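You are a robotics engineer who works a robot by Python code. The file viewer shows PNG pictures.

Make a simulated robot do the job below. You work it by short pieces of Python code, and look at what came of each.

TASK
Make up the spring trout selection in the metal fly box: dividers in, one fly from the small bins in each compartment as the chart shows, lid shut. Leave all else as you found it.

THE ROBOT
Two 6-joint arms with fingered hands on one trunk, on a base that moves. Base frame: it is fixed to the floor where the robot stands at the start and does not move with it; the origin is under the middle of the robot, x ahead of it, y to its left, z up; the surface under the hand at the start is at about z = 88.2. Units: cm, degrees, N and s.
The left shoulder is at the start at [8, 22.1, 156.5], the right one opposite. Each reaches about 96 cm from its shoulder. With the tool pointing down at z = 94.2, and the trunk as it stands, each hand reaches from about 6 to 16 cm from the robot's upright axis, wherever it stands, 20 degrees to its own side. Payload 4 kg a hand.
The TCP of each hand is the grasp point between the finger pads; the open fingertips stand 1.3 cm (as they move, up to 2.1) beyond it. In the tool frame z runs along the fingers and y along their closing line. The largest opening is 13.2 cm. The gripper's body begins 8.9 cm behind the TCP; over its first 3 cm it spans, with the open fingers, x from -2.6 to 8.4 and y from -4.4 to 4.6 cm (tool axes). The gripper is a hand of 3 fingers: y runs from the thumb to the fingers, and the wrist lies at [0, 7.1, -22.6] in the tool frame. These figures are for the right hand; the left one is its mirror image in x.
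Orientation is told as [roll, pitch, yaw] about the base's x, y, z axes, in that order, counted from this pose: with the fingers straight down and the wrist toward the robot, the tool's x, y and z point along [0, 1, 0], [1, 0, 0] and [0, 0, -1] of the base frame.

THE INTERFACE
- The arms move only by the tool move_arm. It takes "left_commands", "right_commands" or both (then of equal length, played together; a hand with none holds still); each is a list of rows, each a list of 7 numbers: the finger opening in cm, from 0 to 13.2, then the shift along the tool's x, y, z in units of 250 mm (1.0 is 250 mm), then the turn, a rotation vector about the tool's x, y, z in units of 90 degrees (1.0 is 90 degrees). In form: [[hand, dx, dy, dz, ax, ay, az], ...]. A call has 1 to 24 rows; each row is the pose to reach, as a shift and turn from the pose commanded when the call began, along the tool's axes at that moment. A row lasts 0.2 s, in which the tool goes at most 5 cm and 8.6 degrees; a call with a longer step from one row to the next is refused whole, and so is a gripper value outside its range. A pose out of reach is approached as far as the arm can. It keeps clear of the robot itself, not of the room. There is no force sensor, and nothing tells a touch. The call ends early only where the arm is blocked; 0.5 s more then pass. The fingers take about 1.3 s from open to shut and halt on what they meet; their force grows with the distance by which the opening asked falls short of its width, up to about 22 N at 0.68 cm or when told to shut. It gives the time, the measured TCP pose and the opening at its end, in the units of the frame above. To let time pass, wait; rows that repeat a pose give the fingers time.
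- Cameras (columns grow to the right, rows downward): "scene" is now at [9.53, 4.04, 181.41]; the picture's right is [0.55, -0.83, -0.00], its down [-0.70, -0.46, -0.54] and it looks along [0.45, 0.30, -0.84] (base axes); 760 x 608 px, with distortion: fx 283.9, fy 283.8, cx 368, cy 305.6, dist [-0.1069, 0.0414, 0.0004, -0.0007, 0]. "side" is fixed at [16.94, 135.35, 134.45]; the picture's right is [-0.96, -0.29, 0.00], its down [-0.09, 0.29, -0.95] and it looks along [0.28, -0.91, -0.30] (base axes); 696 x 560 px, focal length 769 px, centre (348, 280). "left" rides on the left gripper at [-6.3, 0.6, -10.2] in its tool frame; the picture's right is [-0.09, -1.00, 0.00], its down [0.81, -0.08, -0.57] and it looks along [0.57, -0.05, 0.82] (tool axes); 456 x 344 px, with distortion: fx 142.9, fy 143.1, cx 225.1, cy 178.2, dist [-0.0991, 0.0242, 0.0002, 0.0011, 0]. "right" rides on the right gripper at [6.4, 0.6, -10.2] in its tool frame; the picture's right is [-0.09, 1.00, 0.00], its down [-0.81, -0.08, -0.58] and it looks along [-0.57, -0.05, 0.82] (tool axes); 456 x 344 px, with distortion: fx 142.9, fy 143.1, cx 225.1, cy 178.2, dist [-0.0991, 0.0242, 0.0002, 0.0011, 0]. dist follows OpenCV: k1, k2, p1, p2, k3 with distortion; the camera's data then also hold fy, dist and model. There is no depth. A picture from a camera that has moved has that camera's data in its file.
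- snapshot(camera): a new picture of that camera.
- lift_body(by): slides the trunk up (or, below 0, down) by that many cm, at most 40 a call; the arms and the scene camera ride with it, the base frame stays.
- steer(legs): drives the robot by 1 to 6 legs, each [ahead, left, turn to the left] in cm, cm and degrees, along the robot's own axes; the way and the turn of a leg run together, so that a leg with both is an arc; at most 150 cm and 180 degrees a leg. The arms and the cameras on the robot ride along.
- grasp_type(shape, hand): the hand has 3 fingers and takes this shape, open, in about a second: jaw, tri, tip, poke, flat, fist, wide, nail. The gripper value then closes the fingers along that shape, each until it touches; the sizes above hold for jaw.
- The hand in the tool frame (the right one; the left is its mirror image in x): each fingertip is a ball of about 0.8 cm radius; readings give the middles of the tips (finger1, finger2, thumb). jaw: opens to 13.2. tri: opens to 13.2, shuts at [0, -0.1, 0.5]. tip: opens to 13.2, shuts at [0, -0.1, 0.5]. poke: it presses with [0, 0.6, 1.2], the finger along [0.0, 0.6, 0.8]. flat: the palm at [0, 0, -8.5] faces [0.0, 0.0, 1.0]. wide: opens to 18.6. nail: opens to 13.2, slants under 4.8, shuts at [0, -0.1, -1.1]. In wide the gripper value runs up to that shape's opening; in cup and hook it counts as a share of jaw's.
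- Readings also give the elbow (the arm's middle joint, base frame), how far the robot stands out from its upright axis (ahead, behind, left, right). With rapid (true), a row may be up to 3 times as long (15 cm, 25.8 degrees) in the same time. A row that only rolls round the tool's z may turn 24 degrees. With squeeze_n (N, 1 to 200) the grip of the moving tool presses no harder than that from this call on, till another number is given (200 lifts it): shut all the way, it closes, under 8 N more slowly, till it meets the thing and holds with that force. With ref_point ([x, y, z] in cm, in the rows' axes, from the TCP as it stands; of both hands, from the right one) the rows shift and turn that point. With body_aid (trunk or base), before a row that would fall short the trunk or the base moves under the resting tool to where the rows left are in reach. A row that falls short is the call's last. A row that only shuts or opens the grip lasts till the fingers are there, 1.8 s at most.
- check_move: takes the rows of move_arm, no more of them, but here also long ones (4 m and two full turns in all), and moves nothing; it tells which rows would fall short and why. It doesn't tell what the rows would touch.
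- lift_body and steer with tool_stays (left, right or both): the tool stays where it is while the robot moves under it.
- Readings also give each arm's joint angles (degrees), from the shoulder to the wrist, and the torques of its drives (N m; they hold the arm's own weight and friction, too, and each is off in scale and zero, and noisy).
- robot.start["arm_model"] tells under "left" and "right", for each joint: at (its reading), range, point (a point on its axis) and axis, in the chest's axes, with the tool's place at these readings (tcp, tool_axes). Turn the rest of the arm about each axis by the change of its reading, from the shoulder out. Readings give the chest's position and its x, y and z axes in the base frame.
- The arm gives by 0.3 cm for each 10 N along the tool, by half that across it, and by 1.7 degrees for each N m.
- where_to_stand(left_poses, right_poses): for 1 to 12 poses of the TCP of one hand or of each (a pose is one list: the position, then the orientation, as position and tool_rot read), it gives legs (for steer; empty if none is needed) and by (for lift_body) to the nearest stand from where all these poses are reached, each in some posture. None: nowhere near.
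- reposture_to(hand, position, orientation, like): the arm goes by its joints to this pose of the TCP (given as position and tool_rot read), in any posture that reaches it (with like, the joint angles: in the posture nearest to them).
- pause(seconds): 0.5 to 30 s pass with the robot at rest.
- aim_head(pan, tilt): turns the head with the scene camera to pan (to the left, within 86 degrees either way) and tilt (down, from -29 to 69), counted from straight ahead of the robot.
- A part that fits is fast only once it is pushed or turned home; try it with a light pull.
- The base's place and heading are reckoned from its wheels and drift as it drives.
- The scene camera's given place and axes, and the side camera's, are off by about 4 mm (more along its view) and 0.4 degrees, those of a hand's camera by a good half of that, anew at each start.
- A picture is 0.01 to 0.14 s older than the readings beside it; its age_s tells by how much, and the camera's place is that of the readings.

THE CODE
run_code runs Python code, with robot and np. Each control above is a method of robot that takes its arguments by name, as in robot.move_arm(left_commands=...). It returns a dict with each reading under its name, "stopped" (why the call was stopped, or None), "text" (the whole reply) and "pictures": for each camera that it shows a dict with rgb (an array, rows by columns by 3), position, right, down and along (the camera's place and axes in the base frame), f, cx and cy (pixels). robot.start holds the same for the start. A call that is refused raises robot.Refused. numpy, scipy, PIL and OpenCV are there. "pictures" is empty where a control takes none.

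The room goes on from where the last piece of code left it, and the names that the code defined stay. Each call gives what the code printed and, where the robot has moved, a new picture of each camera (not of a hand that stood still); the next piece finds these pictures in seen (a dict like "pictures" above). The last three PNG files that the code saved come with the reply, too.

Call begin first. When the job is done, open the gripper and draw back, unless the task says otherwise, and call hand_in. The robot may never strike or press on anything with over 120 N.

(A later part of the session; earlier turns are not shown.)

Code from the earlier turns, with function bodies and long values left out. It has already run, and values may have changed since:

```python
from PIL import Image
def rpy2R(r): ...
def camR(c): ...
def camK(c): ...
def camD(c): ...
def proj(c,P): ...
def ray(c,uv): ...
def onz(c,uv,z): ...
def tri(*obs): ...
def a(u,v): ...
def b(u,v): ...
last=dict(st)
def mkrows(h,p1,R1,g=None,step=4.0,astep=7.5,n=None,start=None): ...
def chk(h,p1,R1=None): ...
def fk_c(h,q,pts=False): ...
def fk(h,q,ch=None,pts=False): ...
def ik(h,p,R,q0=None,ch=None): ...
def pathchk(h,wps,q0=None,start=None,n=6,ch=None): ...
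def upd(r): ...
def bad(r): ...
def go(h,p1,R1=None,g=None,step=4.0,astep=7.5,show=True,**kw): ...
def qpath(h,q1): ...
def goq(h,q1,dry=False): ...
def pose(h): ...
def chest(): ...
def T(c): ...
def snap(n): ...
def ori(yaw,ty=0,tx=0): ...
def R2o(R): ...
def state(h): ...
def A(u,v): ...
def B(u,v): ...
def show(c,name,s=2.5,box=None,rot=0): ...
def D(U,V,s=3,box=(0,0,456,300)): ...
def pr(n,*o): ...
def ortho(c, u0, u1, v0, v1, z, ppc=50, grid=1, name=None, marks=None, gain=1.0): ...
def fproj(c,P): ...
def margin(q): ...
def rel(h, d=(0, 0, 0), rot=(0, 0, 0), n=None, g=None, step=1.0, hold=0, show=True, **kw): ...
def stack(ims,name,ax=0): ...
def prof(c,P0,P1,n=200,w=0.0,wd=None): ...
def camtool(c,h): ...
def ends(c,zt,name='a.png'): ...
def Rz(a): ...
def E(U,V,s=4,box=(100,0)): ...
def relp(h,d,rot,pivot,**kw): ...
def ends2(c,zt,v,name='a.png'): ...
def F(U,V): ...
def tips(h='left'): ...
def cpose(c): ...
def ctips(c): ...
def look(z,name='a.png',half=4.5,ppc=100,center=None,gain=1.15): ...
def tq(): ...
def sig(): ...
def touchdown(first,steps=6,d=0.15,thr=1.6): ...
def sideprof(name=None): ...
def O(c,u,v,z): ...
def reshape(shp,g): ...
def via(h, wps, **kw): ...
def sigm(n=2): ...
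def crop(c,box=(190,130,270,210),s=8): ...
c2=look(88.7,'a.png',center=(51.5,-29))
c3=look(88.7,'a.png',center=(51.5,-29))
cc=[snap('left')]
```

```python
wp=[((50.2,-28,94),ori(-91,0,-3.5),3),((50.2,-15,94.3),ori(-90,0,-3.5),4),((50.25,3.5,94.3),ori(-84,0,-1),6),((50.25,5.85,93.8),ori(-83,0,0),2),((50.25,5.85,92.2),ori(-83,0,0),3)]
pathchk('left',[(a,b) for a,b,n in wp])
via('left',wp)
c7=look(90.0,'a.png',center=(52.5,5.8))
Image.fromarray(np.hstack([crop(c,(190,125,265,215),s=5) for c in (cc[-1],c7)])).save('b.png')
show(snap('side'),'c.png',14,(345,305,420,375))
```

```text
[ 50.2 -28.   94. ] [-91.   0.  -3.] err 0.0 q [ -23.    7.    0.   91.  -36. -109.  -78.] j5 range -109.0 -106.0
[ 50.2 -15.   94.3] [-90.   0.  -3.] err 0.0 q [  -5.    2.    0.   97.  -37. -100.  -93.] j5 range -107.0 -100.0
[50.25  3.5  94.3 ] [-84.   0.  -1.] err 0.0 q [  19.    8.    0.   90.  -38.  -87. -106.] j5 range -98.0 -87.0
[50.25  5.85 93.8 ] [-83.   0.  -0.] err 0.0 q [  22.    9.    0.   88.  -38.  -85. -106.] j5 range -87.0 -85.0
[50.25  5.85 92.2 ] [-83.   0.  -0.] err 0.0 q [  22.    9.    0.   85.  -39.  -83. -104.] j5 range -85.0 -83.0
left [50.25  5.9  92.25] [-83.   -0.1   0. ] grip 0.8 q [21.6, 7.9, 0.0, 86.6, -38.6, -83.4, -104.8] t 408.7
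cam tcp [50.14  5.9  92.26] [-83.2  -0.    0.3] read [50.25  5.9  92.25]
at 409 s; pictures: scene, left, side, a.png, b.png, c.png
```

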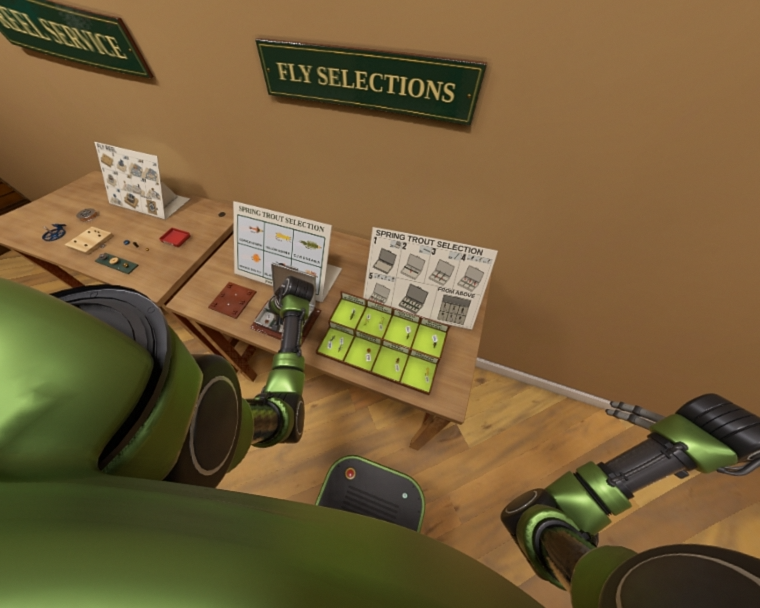

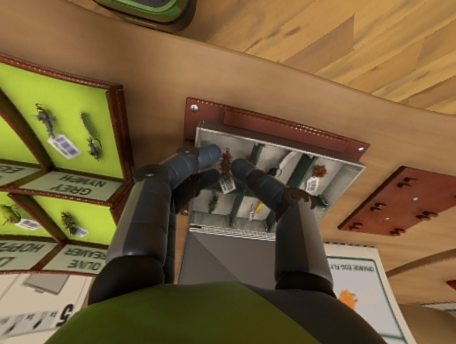

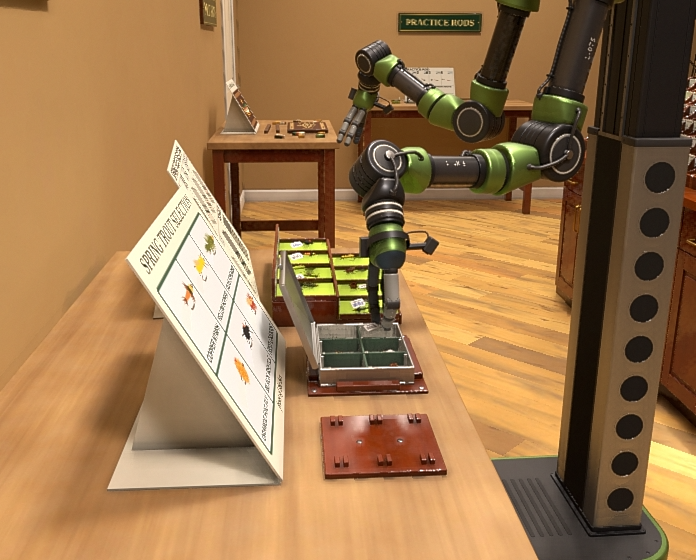

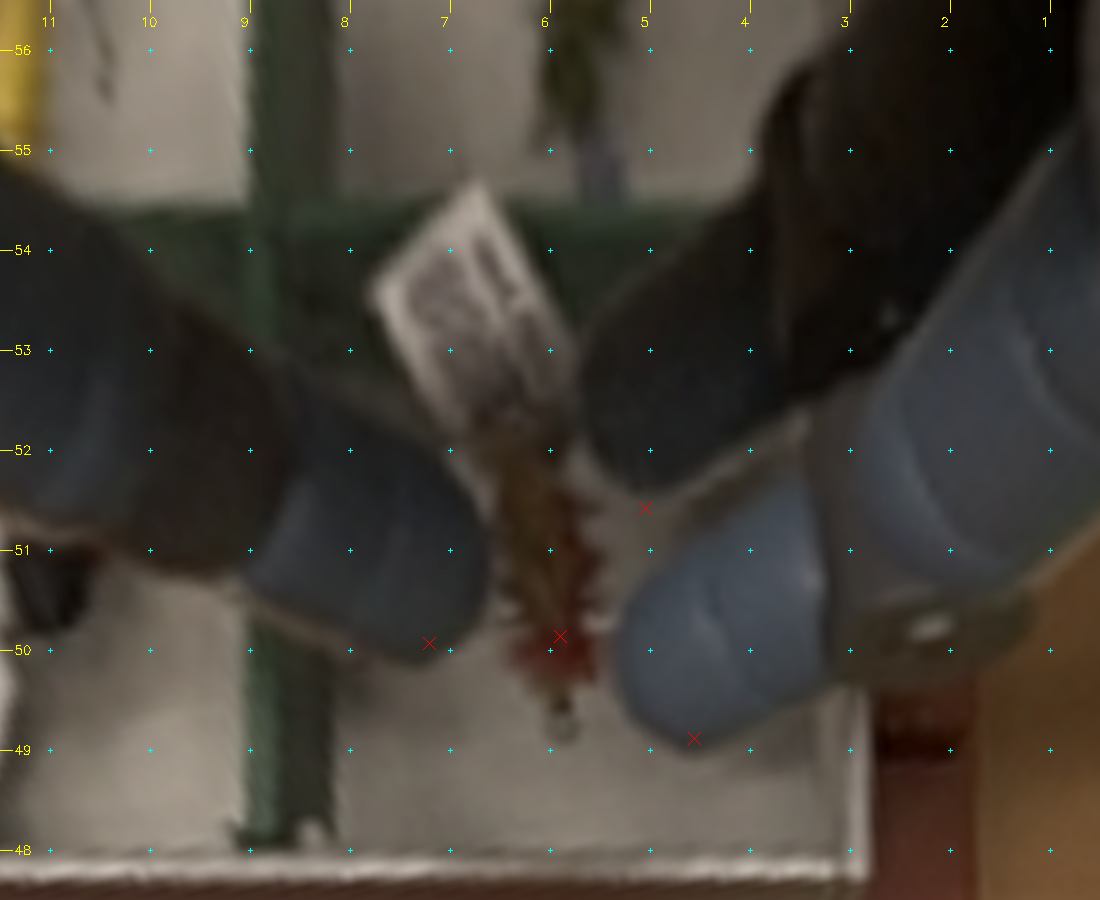

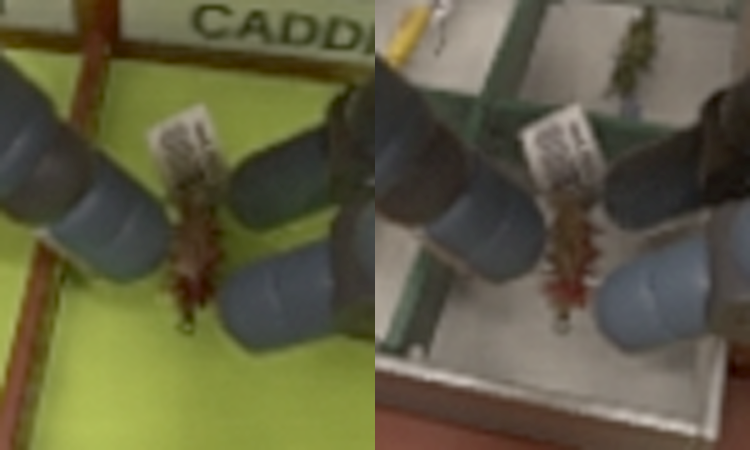

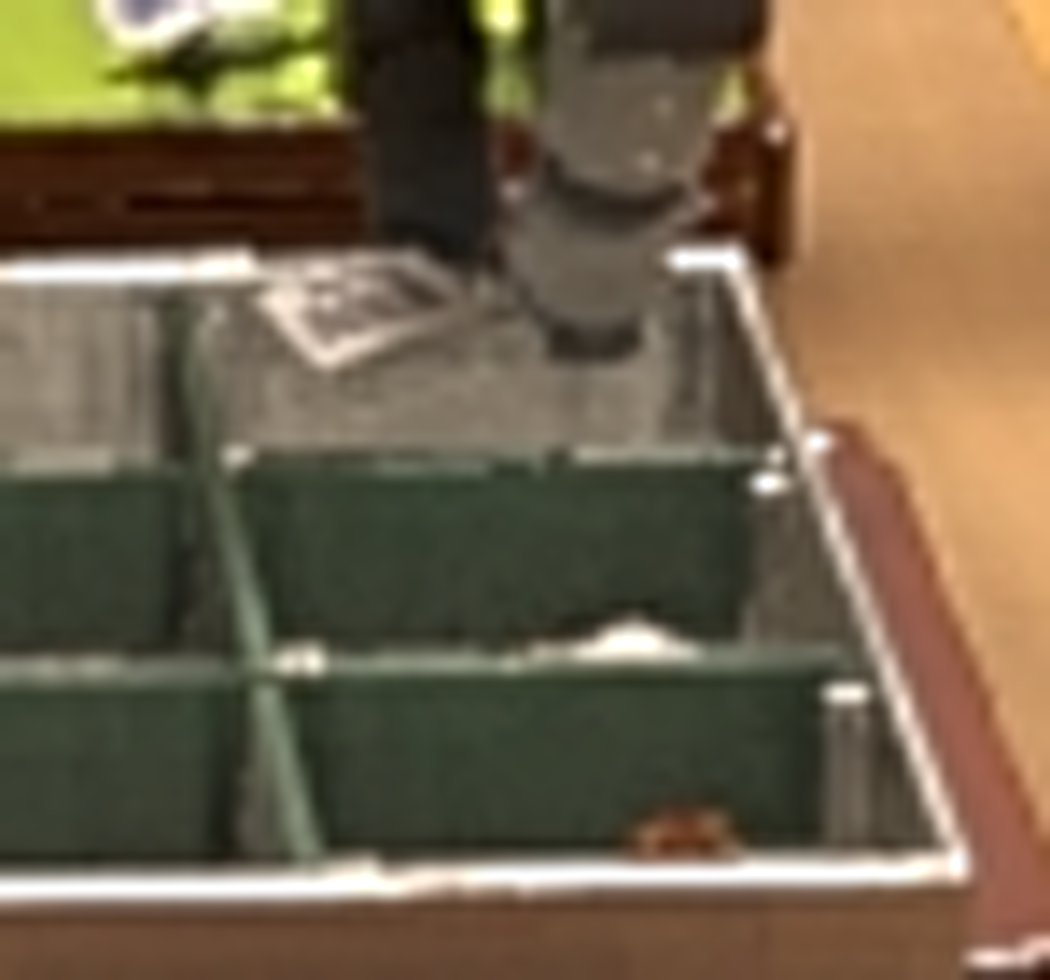

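```python
rel('left',(-0.15,0.05,-0.4),n=2,hold=0); rel('left',(0,0,-0.6),step=0.4,hold=1); print(sig())
for k in range(3):
    rel('left',(0,0,-0.28),n=1,hold=1,show=False); print(round(sig(),2),pose('left')[0])
c8=look(89.4,'a.png',center=(52.5,5.8))
show(snap('side'),'c.png',14,(345,305,420,375))
```

```text
left [50.26  6.15 91.88] [-82.9  -0.1   0. ] grip 0.8 q [21.8, 7.9, 0.0, 85.9, -38.6, -82.7, -104.5] t 409.6
left [50.21  5.99 91.2 ] [-83.   -0.1   0. ] grip 0.8 q [21.7, 7.9, 0.0, 85.0, -38.7, -82.0, -103.8] t 410.4
18.450000000000003
19.76 [50.1   5.95 90.92]
19.07 [50.1   5.95 90.66]
15.93 [50.22  6.03 90.44]
cam tcp [50.05  5.82 90.56] [-83.1  -0.1   0.1] read [50.22  6.03 90.44]
at 412 s; pictures: scene, left, side, a.png, c.png
```

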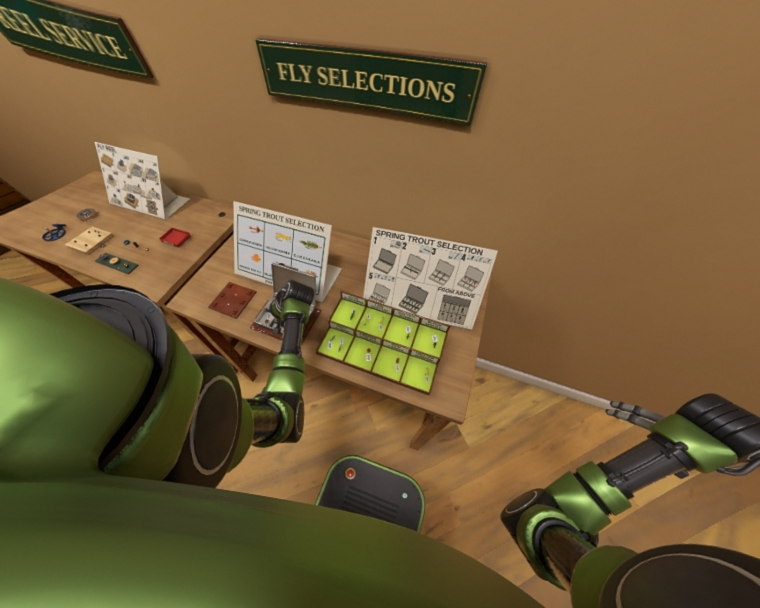

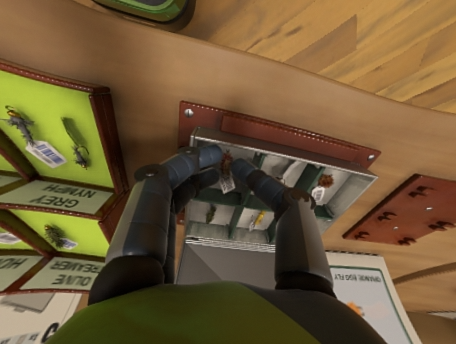

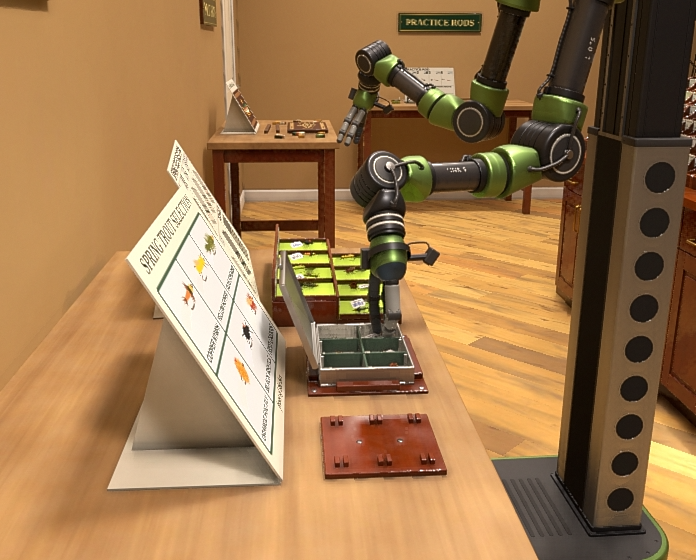

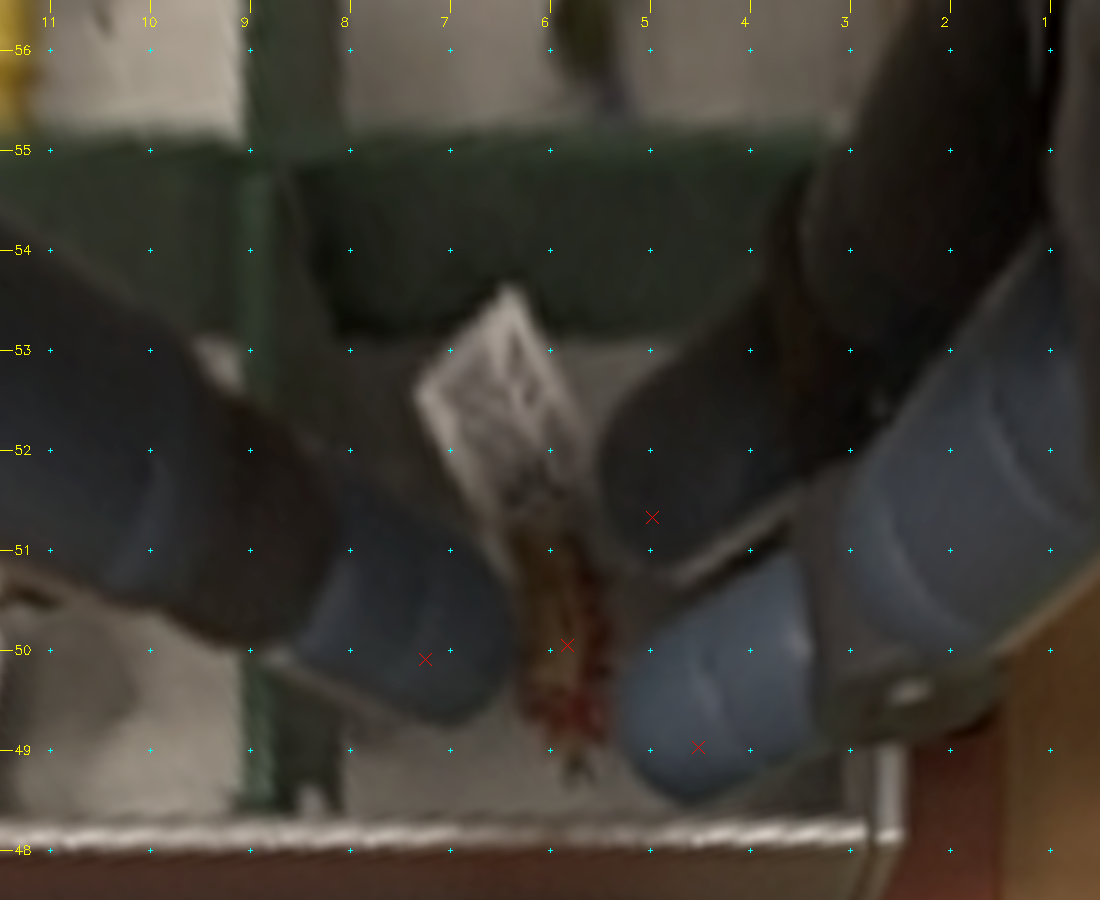

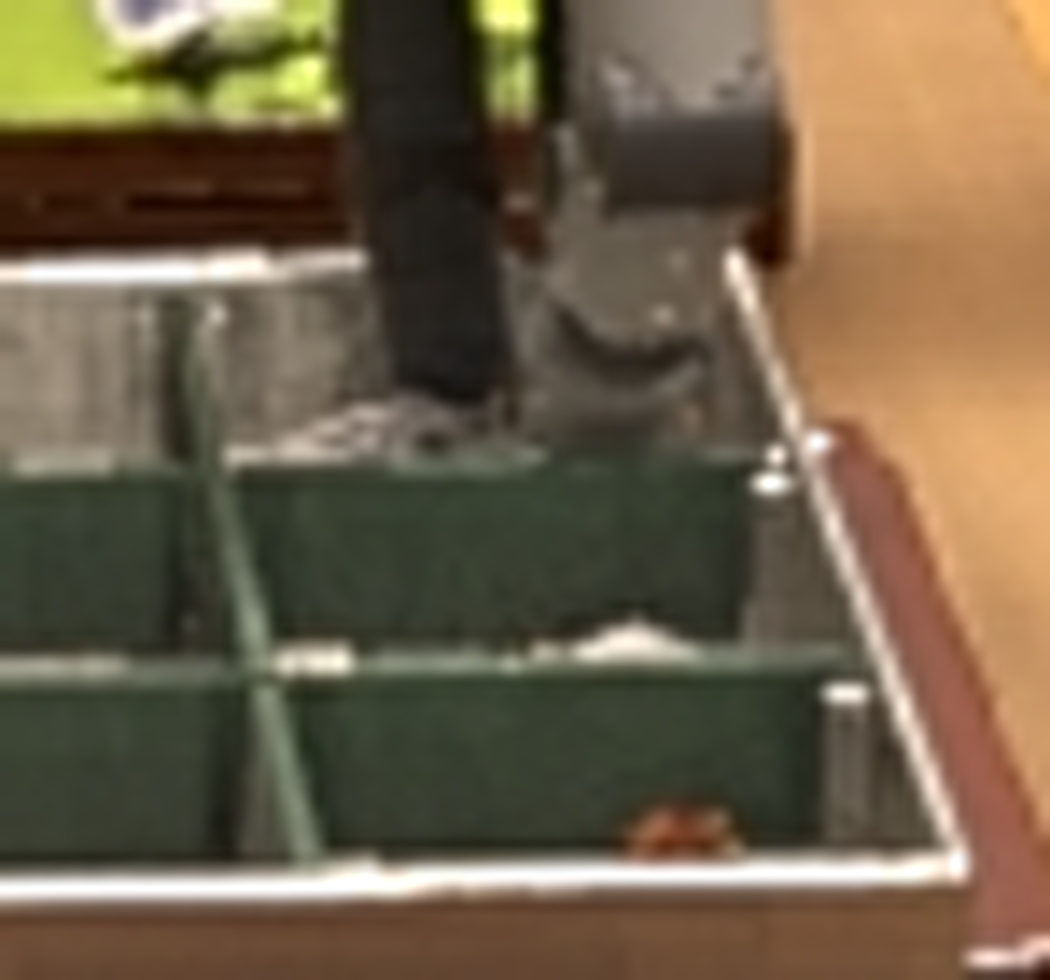

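```python
rel('left',(0,0.1,0.38),n=1,hold=1); print(sig())
rel('left',g=1.5,n=1,hold=3); print(sig())
ca=snap('left')
rel('left',(0,0,3.5),step=0.8,hold=1)
rel('left',g=4,n=1,hold=1)
cb=look(88.1,'a.png',center=(52.5,5.8))
Image.fromarray(np.hstack([crop(c,(180,115,280,215),s=6) for c in (ca,cb)])).save('b.png')
```

```text
left [50.11  6.02 90.61] [-83.   -0.1   0. ] grip 0.8 q [21.9, 7.9, 0.0, 84.1, -38.7, -81.2, -103.4] t 412.9
18.8
left [50.1   6.07 90.65] [-83.   -0.1   0. ] grip 1.45 q [21.9, 7.9, 0.0, 84.2, -38.7, -81.2, -103.5] t 414.6
18.72
left [50.21  5.97 94.21] [-83.   -0.2   0. ] grip 1.45 q [21.8, 7.8, 0.0, 90.0, -38.3, -85.8, -107.0] t 416.1
left [50.21  5.98 94.22] [-83.   -0.1   0. ] grip 3.85 q [21.8, 7.8, 0.0, 90.0, -38.3, -85.9, -107.0] t 417.0
cam tcp [50.06  6.   94.33] [-83.1  -0.1   0. ] read [50.21  5.98 94.22]
at 417 s; pictures: scene, left, side, a.png, b.png
```

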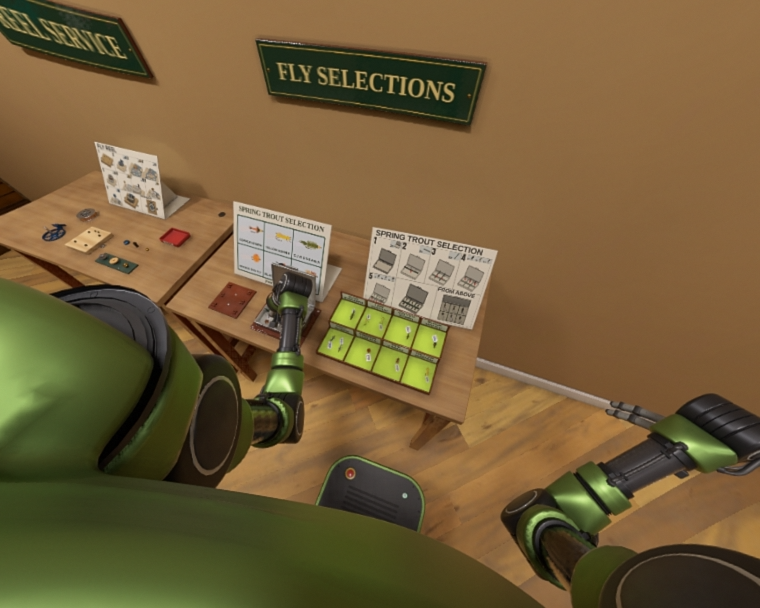

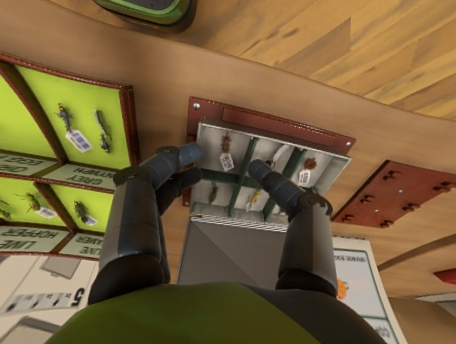

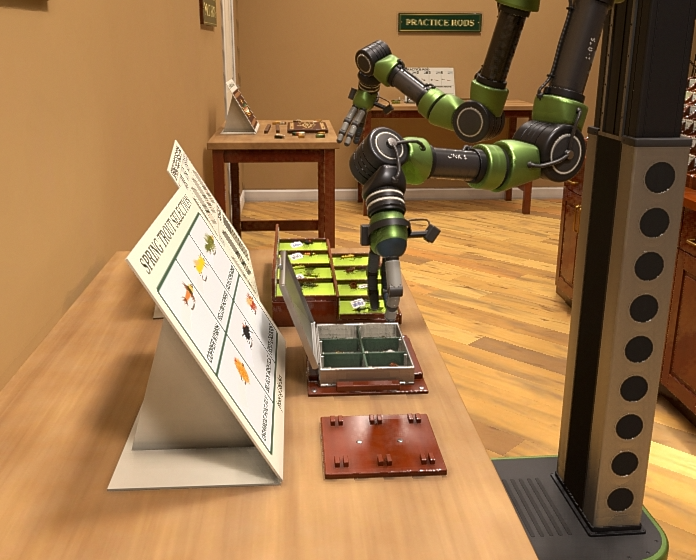

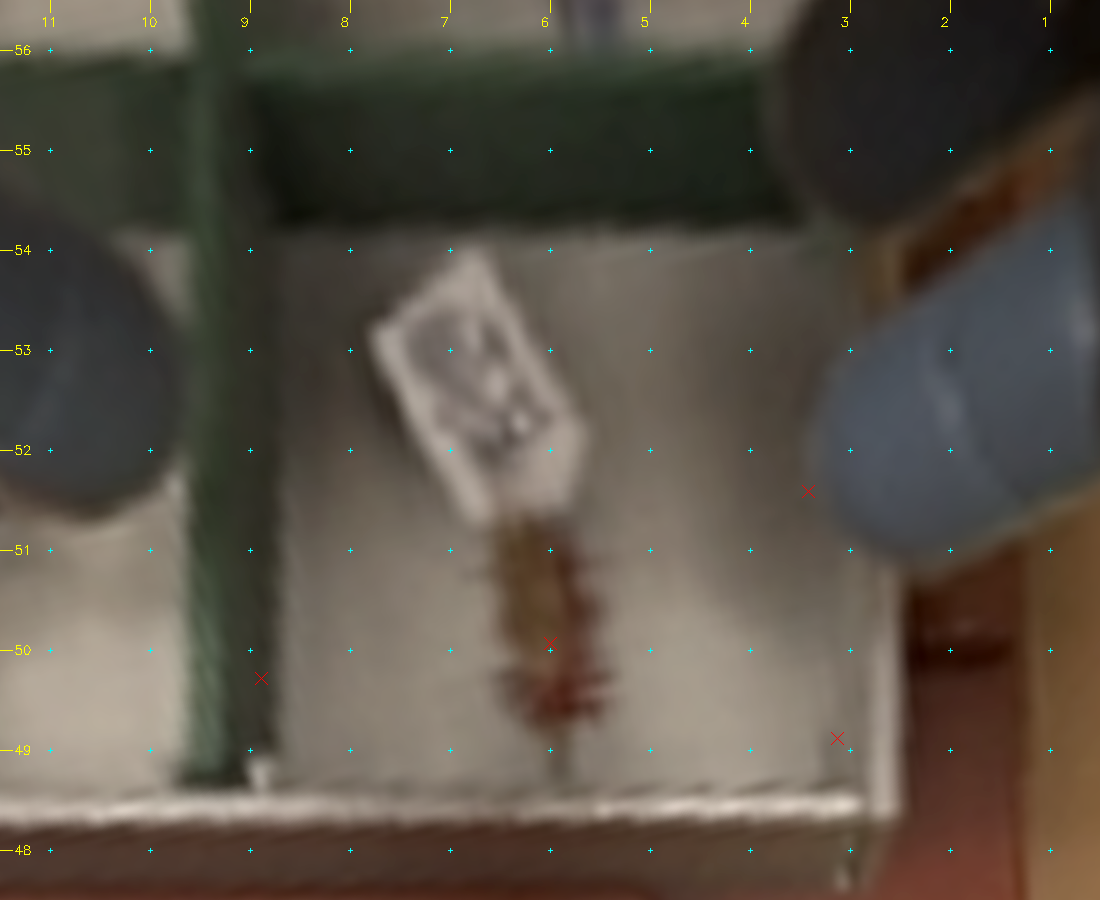

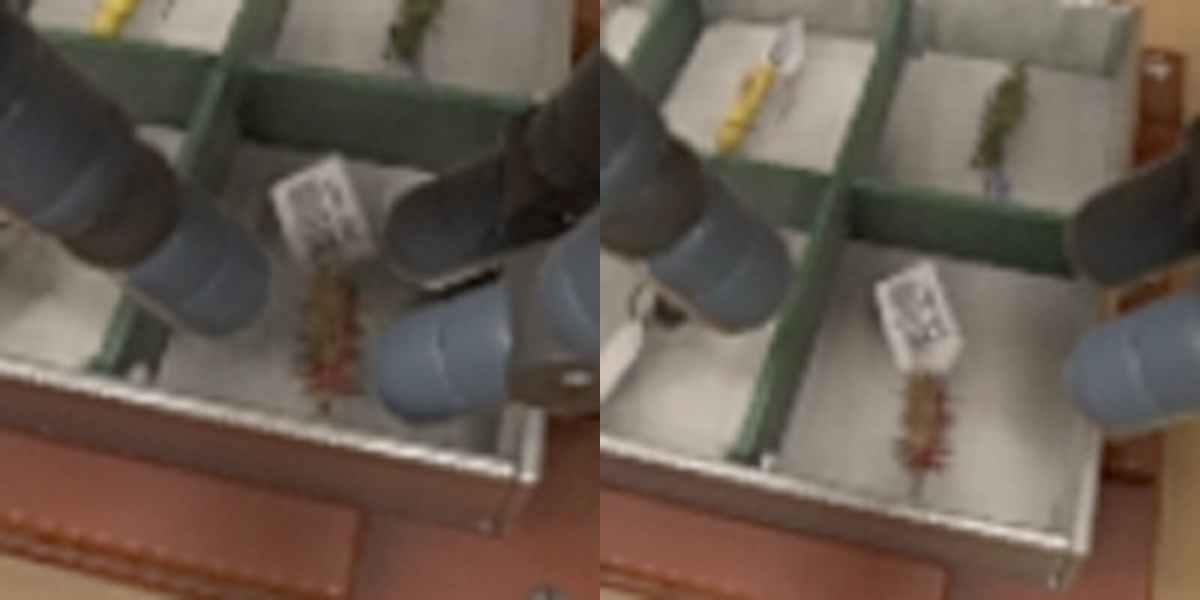

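```python
via('left',[((51,8,98),ori(-88),3),((56.5,11.7,98.5),ori(-90),3)])
rel('left',g=12,n=1,hold=1)
cv=snap('left')
ortho(cv,46,63,1,22.5,88.3,50,1,'a.png',gain=1.3)
show(snap('side'),'b.png',5,(255,235,445,410))
show(snap('scene'),'c.png',6,(220,190,350,350))
```

```text
left [56.32 11.74 98.59] [-89.8   0.3  -0.1] grip 3.86 q [25.4, 19.9, 0.0, 80.9, -35.6, -82.3, -117.2] t 418.8
left [56.32 11.72 98.56] [-89.8   0.2  -0.1] grip 11.94 q [25.4, 19.8, 0.0, 80.9, -35.7, -82.3, -117.2] t 420.0
at 420 s; pictures: scene, left, side, a.png, b.png, c.png
```

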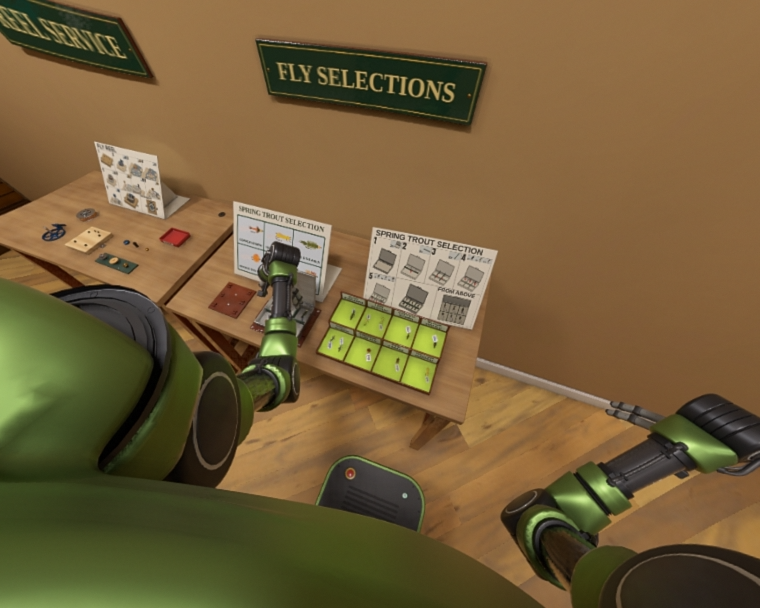

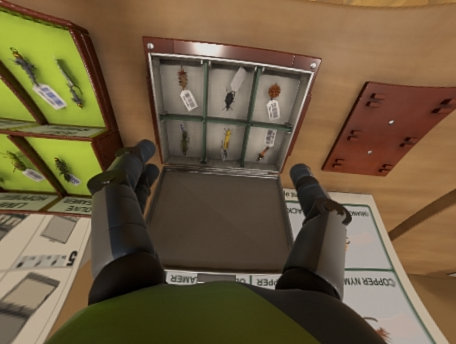

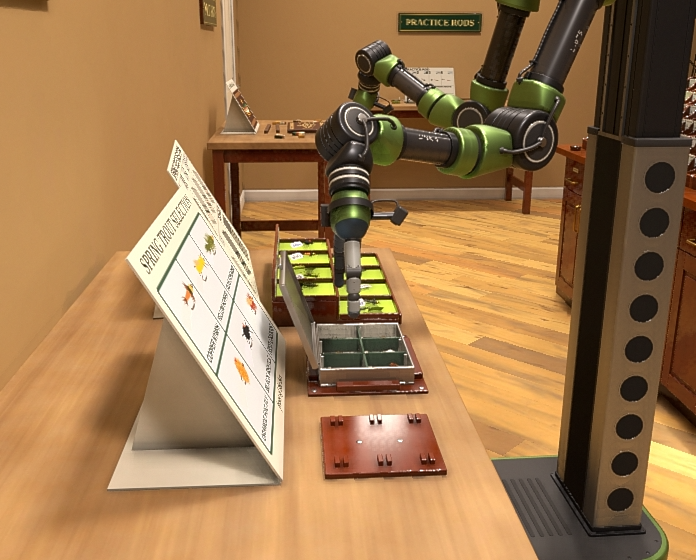

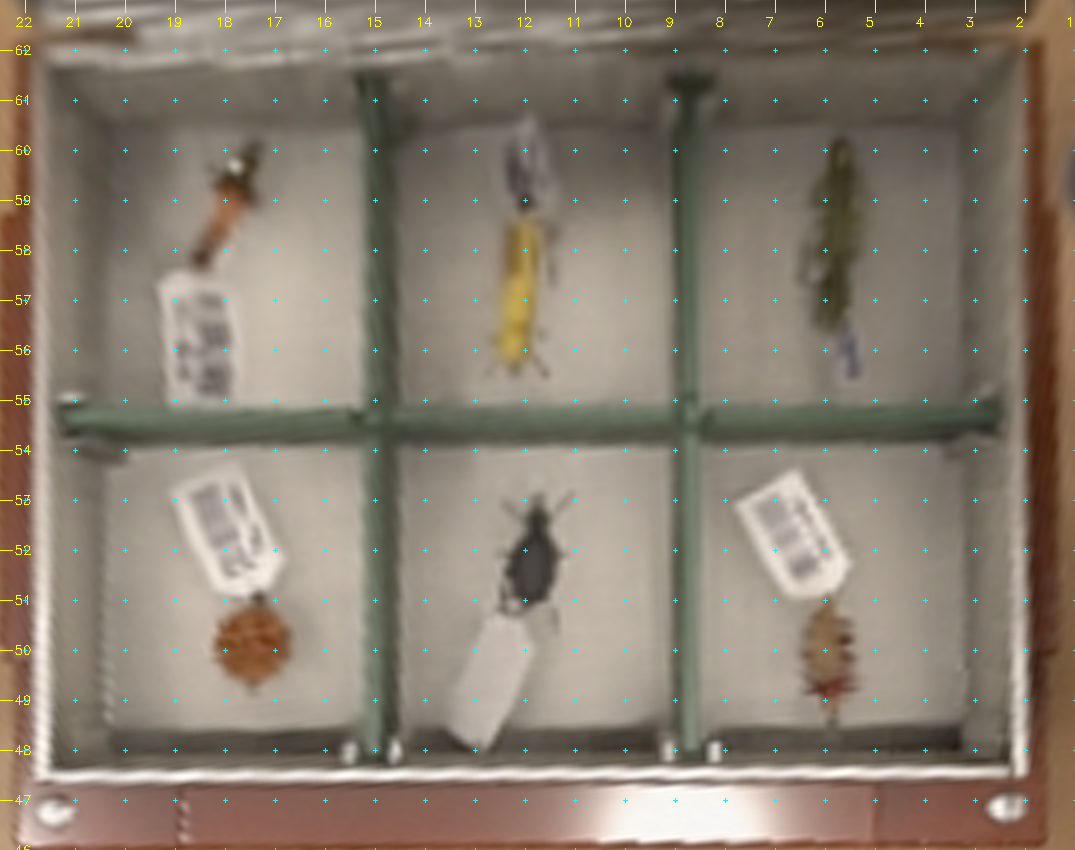

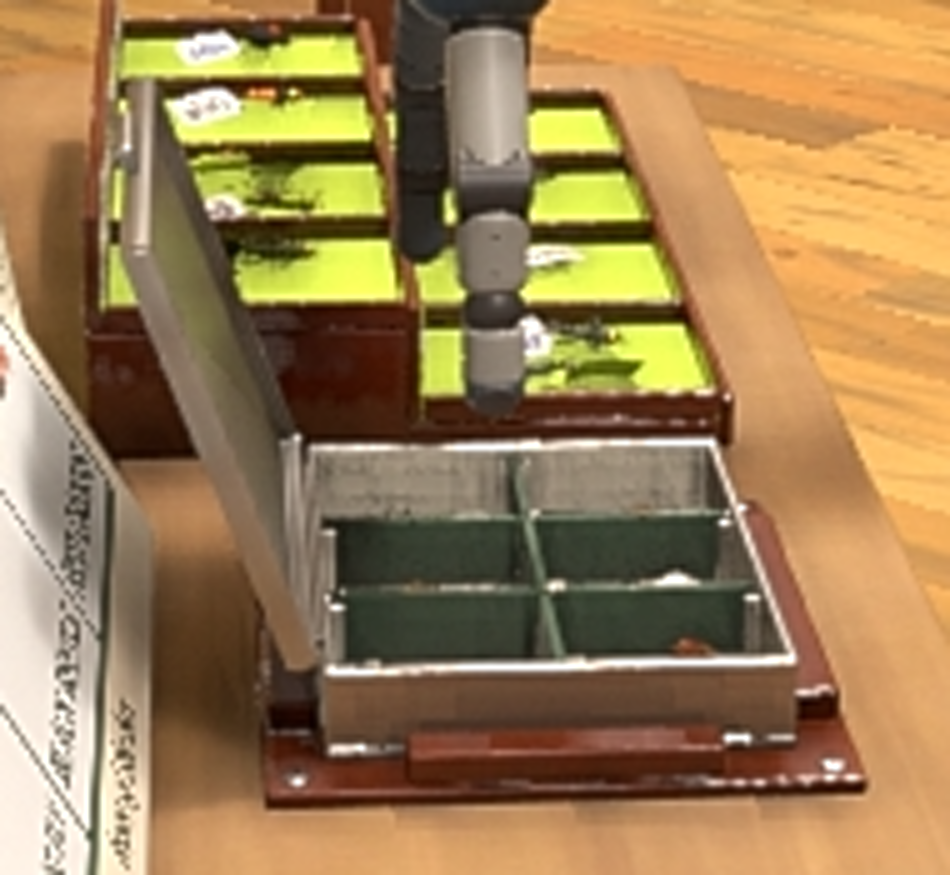

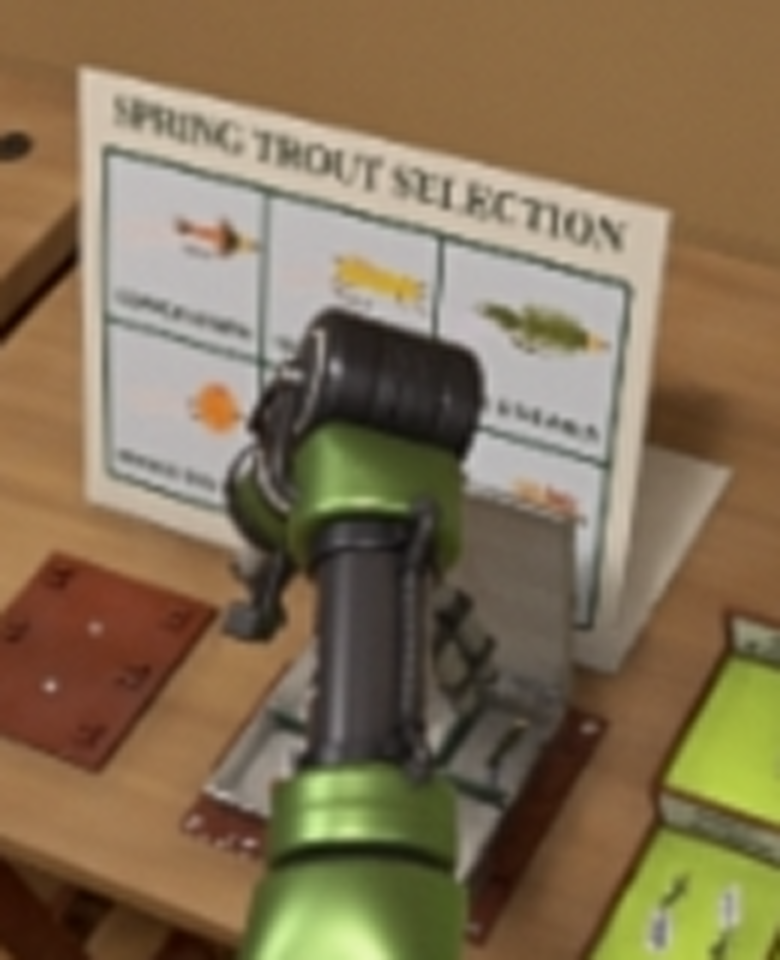

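```python
H=np.array([61.4,0,90.3])
def arc(th,r,v): t=np.radians(th); return np.array([H[0]-r*np.cos(t),v,H[2]+r*np.sin(t)])
for yaw in (0,-15):
    print('yaw',yaw)
    wp=[((55,11.7,108),ori(-90,-10)),((56,12,110),ori(-45,-20)),((60,14,109),ori(yaw,-15)),(arc(110,16,16),ori(yaw,-10)),(arc(110,12.3,16),ori(yaw,-10)),(arc(90,12.3,16),ori(yaw,-15)),(arc(60,12.3,16),ori(yaw,-30)),(arc(35,12.3,16),ori(yaw,-45)),(arc(15,12.6,16),ori(yaw,-55))]
    pathchk('left',wp)
print([j['range'] for j in robot.start['arm_model']['left']['joints']] if 'joints' in robot.start['arm_model']['left'] else robot.start['arm_model']['left'].keys())
print(chest())
```

```text
yaw 0
[ 55.   11.7 108. ] [-90. -10.   0.] err 0.0 q [  28.   16.    0.  101.  -30.  -88. -122.] j5 range -88.0 -83.0
[ 56.  12. 110.] [-45. -20.  -0.] err 0.0 q [  30.   22.    0.   98.  -31. -111.  -84.] j5 range -111.0 -92.0
[ 60.  14. 109.] [  0. -15.  -0.] err 6.07 q [  32.   46.    0.   50.  -15. -115.  -39.] j5 range -115.0 -115.0
[ 66.87  16.   105.34] [  0. -10.  -0.] err 4.84 q [  29.   65.    0.   12.  -15. -103.  -30.] j5 range -115.0 -103.0
[ 65.61  16.   101.86] [  0. -10.  -0.] err 0.41 q [  29.   62.    0.   12.  -15. -100.  -30.] j5 range -102.0 -100.0
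[ 61.4  16.  102.6] [  0. -15.  -0.] err 0.25 q [  32.   41.    0.   53.  -15. -115.  -37.] j5 range -115.0 -105.0
[ 55.25  16.   100.95] [  0. -30.  -0.] err 0.32 q [  40.   23.    0.   81.   -7. -111.  -43.] j5 range -115.0 -111.0
[51.32 16.   97.35] [  0. -45.  -0.] err 0.0 q [ 48.  11.   0.  88.   4. -96. -48.] j5 range -109.0 -96.0
[49.23 16.   93.56] [  0. -55.  -0.] err 0.0 q [ 54.   6.   0.  85.  12. -82. -55.] j5 range -94.0 -82.0
yaw -15
[ 55.   11.7 108. ] [-90. -10.   0.] err 0.0 q [  28.   16.    0.  101.  -30.  -88. -122.] j5 range -88.0 -83.0
[ 56.  12. 110.] [-45. -20.  -0.] err 0.0 q [  30.   22.    0.   98.  -31. -111.  -84.] j5 range -111.0 -92.0
[ 60.  14. 109.] [-15. -15.  -0.] err 3.9 q [  31.   37.    0.   68.  -23. -115.  -55.] j5 range -115.0 -113.0
[ 66.87  16.   105.34] [-15. -10.   0.] err 3.01 q [  28.   57.    0.   28.  -23. -105.  -45.] j5 range -115.0 -105.0
[ 65.61  16.   101.86] [-15. -10.   0.] err 0.0 q [  28.   55.    0.   26.  -23. -101.  -44.] j5 range -105.0 -101.0
[ 61.4  16.  102.6] [-15. -15.  -0.] err 0.0 q [  31.   38.    0.   58.  -22. -111.  -51.] j5 range -111.0 -105.0
[ 55.25  16.   100.95] [-15. -30.   0.] err 0.0 q [  38.   20.    0.   84.  -14. -105.  -55.] j5 range -111.0 -105.0
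[51.32 16.   97.35] [-15. -45.   0.] err 0.0 q [ 46.   8.   0.  91.  -2. -89. -59.] j5 range -103.0 -89.0
[49.23 16.   93.56] [-15. -55.  -0.] err 0.0 q [ 52.   3.   0.  87.   7. -73. -64.] j5 range -86.0 -73.0
dict_keys(['at', 'range', 'point', 'axis', 'slides', 'tcp', 'tool_axes'])
(array([  3.52, -40.06, 152.66]), array([[ 1.  , -0.02,  0.  ],
       [ 0.02,  1.  , -0.  ],
       [-0.  ,  0.  ,  1.  ]]))
at 420 s; pictures: none, as the robot has not moved
```

```python
for yaw,t0 in ((-20,-25),(-30,-22)):
    print('yaw',yaw)
    wp=[((55,11.7,106),ori(-90,-10)),((57,12,107),ori(-55,-22)),((61,13,107),ori(yaw,t0)),((65,13,106),ori(yaw,t0)),(arc(112,11.3,13),ori(yaw,t0)),(arc(90,11.8,13),ori(yaw,t0-2)),(arc(60,12.3,13),ori(yaw,-33)),(arc(35,12.3,13),ori(yaw,-45)),(arc(15,12.6,13),ori(yaw,-52))]
    pathchk('left',wp)
```

```text
yaw -20
[ 55.   11.7 106. ] [-90. -10.   0.] err 0.0 q [  28.   15.    0.   99.  -30.  -85. -121.] j5 range -85.0 -82.0
[ 57.  12. 107.] [-55. -22.  -0.] err 0.0 q [ 29.  19.   0.  96. -29. -99. -88.] j5 range -99.0 -88.0
[ 61.  13. 107.] [-20. -25.  -0.] err 0.0 q [  30.   29.    0.   82.  -19. -114.  -56.] j5 range -114.0 -102.0
[ 65.  13. 106.] [-20. -25.  -0.] err 0.0 q [  28.   34.    0.   71.  -19. -110.  -52.] j5 range -113.0 -110.0
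[ 65.63  13.   100.78] [-20. -25.  -0.] err 0.0 q [  28.   35.    0.   62.  -18. -101.  -49.] j5 range -108.0 -101.0
[ 61.4  13.  102.1] [-20. -27.  -0.] err 0.0 q [  31.   27.    0.   76.  -17. -105.  -53.] j5 range -105.0 -102.0
[ 55.25  13.   100.95] [-20. -33.   0.] err 0.0 q [  36.   15.    0.   91.  -14. -102.  -57.] j5 range -105.0 -102.0
[51.32 13.   97.35] [-20. -45.  -0.] err 0.0 q [ 43.   4.   0.  96.  -4. -87. -59.] j5 range -100.0 -87.0
[49.23 13.   93.56] [-20. -52.   0.] err 0.0 q [ 48.  -0.   0.  92.   2. -74. -63.] j5 range -85.0 -74.0
yaw -30
[ 55.   11.7 106. ] [-90. -10.   0.] err 0.0 q [  28.   15.    0.   99.  -30.  -85. -121.] j5 range -85.0 -82.0
[ 57.  12. 107.] [-55. -22.  -0.] err 0.0 q [ 29.  19.   0.  96. -29. -99. -88.] j5 range -99.0 -88.0
[ 61.  13. 107.] [-30. -22.  -0.] err 0.0 q [  29.   29.    0.   81.  -25. -111.  -65.] j5 range -111.0 -102.0
[ 65.  13. 106.] [-30. -22.  -0.] err 0.0 q [  27.   35.    0.   70.  -24. -107.  -61.] j5 range -110.0 -107.0
[ 65.63  13.   100.78] [-30. -22.  -0.] err 0.0 q [ 27.  35.   0.  61. -23. -99. -57.] j5 range -105.0 -99.0
[ 61.4  13.  102.1] [-30. -24.  -0.] err 0.0 q [  29.   27.    0.   76.  -23. -103.  -61.] j5 range -103.0 -99.0
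[ 55.25  13.   100.95] [-30. -33.  -0.] err 0.0 q [ 35.  14.   0.  93. -17. -97. -64.] j5 range -102.0 -97.0
[51.32 13.   97.35] [-30. -45.   0.] err 0.0 q [ 42.   3.   0.  97.  -8. -81. -66.] j5 range -95.0 -81.0
[49.23 13.   93.56] [-30. -52.  -0.] err 0.0 q [ 47.  -2.   0.  93.  -1. -67. -69.] j5 range -79.0 -67.0
at 420 s; pictures: none, as the robot has not moved
```

```python
rel('left',g=4,n=1,hold=1,squeeze_n=8,show=False)
via('left',[((55,11.7,106),ori(-90,-8),3),((56,12,107),ori(-55,-22),7),((58,13,106.5),ori(-20,-27),7)])
ca=snap('left'); cs=snap('side')
show(ca,'a.png',2.5)
show(cs,'b.png',5,(255,200,445,410))
print(ctips(ca))
```

```text
left [ 58.02  13.11 106.48] [-20.1 -27.    0.2] grip 4.1 q [32.7, 23.3, 0.0, 89.9, -18.5, -114.1, -58.0] t 425.9
[[ 60.32  11.03 106.96]
 [ 60.98  13.22 107.31]
 [ 55.75  14.16 104.81]]
at 426 s; pictures: scene, left, side, a.png, b.png
```

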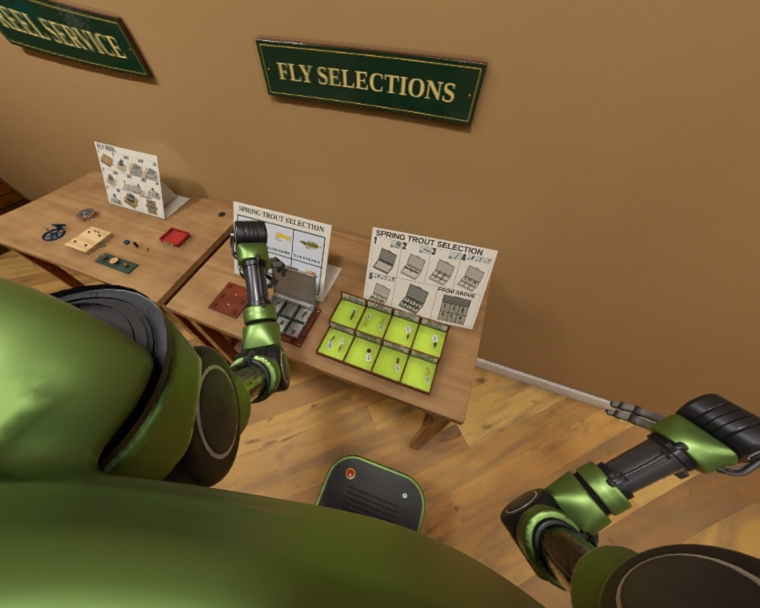

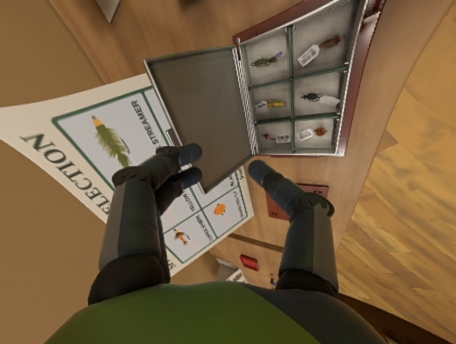

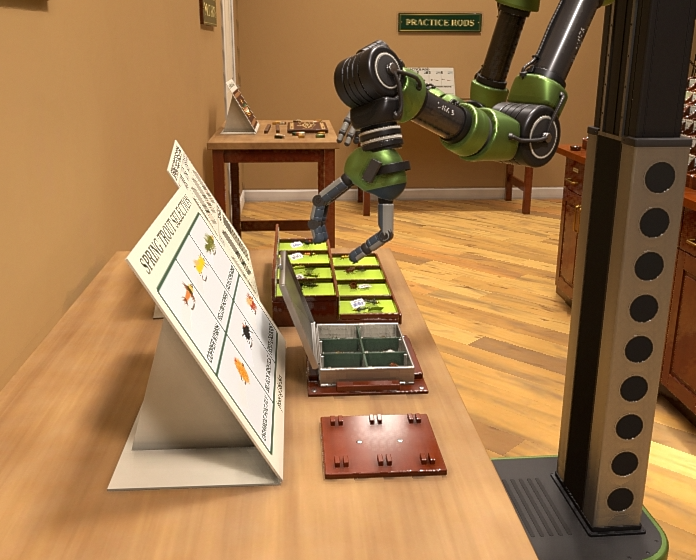

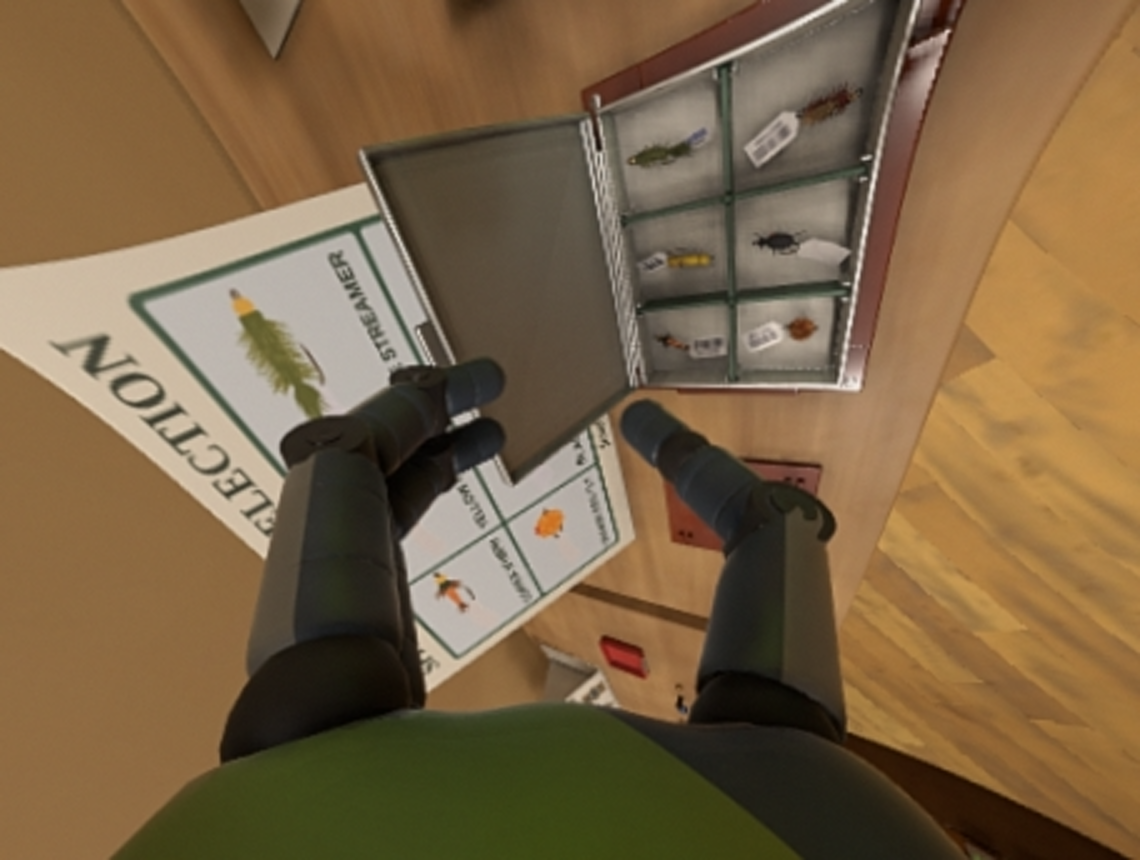

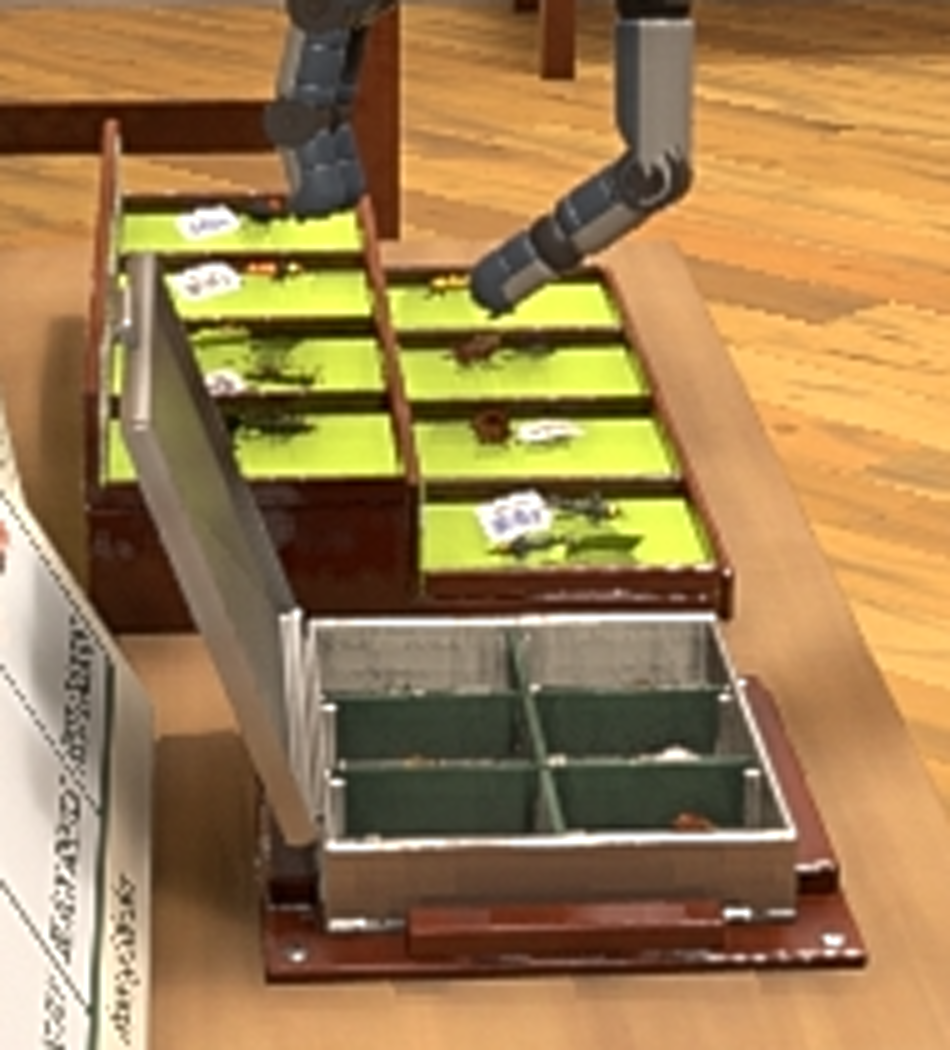

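```python
def hp(x,y): return np.array([x/2.5-.5,y/2.5-.5])
def sp(x,y): return np.array([255+x/5-.5,200+y/5-.5])
pr('R top outer',(ca,hp(360,152)),(cs,sp(130,258)))
pr('L top outer',(ca,hp(513,485)),(cs,sp(124,432)))
pr('hinge R',(ca,hp(596,98)),(cs,sp(297,612)))
pr('hinge L',(ca,hp(636,388)),(cs,sp(318,830)))
pr('front L rim',(ca,hp(848,388)),(cs,sp(796,835)))
pr('tab R',(ca,hp(417,325)),(cs,sp(116,292)))
pathchk('left',[((62,15.5,106.3),ori(-20,-26)),((65.2,16,105.5),ori(-20,-25))])
```

```text
R top outer [ 66.44   2.88 102.82] [1.8, 1.0]
L top outer [ 66.48  20.81 102.75] [2.1, 2.6]
hinge R [61.21  2.35 90.7 ] [2.0, 1.6]
hinge L [61.6  20.36 91.  ] [0.3, 0.4]
front L rim [47.85 20.5  90.48] [2.3, 2.3]
tab R [ 66.82   9.75 103.62] [1.7, 1.4]
[ 62.   15.5 106.3] [-20. -26.   0.] err 0.0 q [  32.   32.    0.   76.  -18. -110.  -56.] j5 range -113.0 -110.0
[ 65.2  16.  105.5] [-20. -25.  -0.] err 0.0 q [  31.   37.    0.   65.  -18. -106.  -53.] j5 range -109.0 -106.0
at 426 s; pictures: none, as the robot has not moved
```

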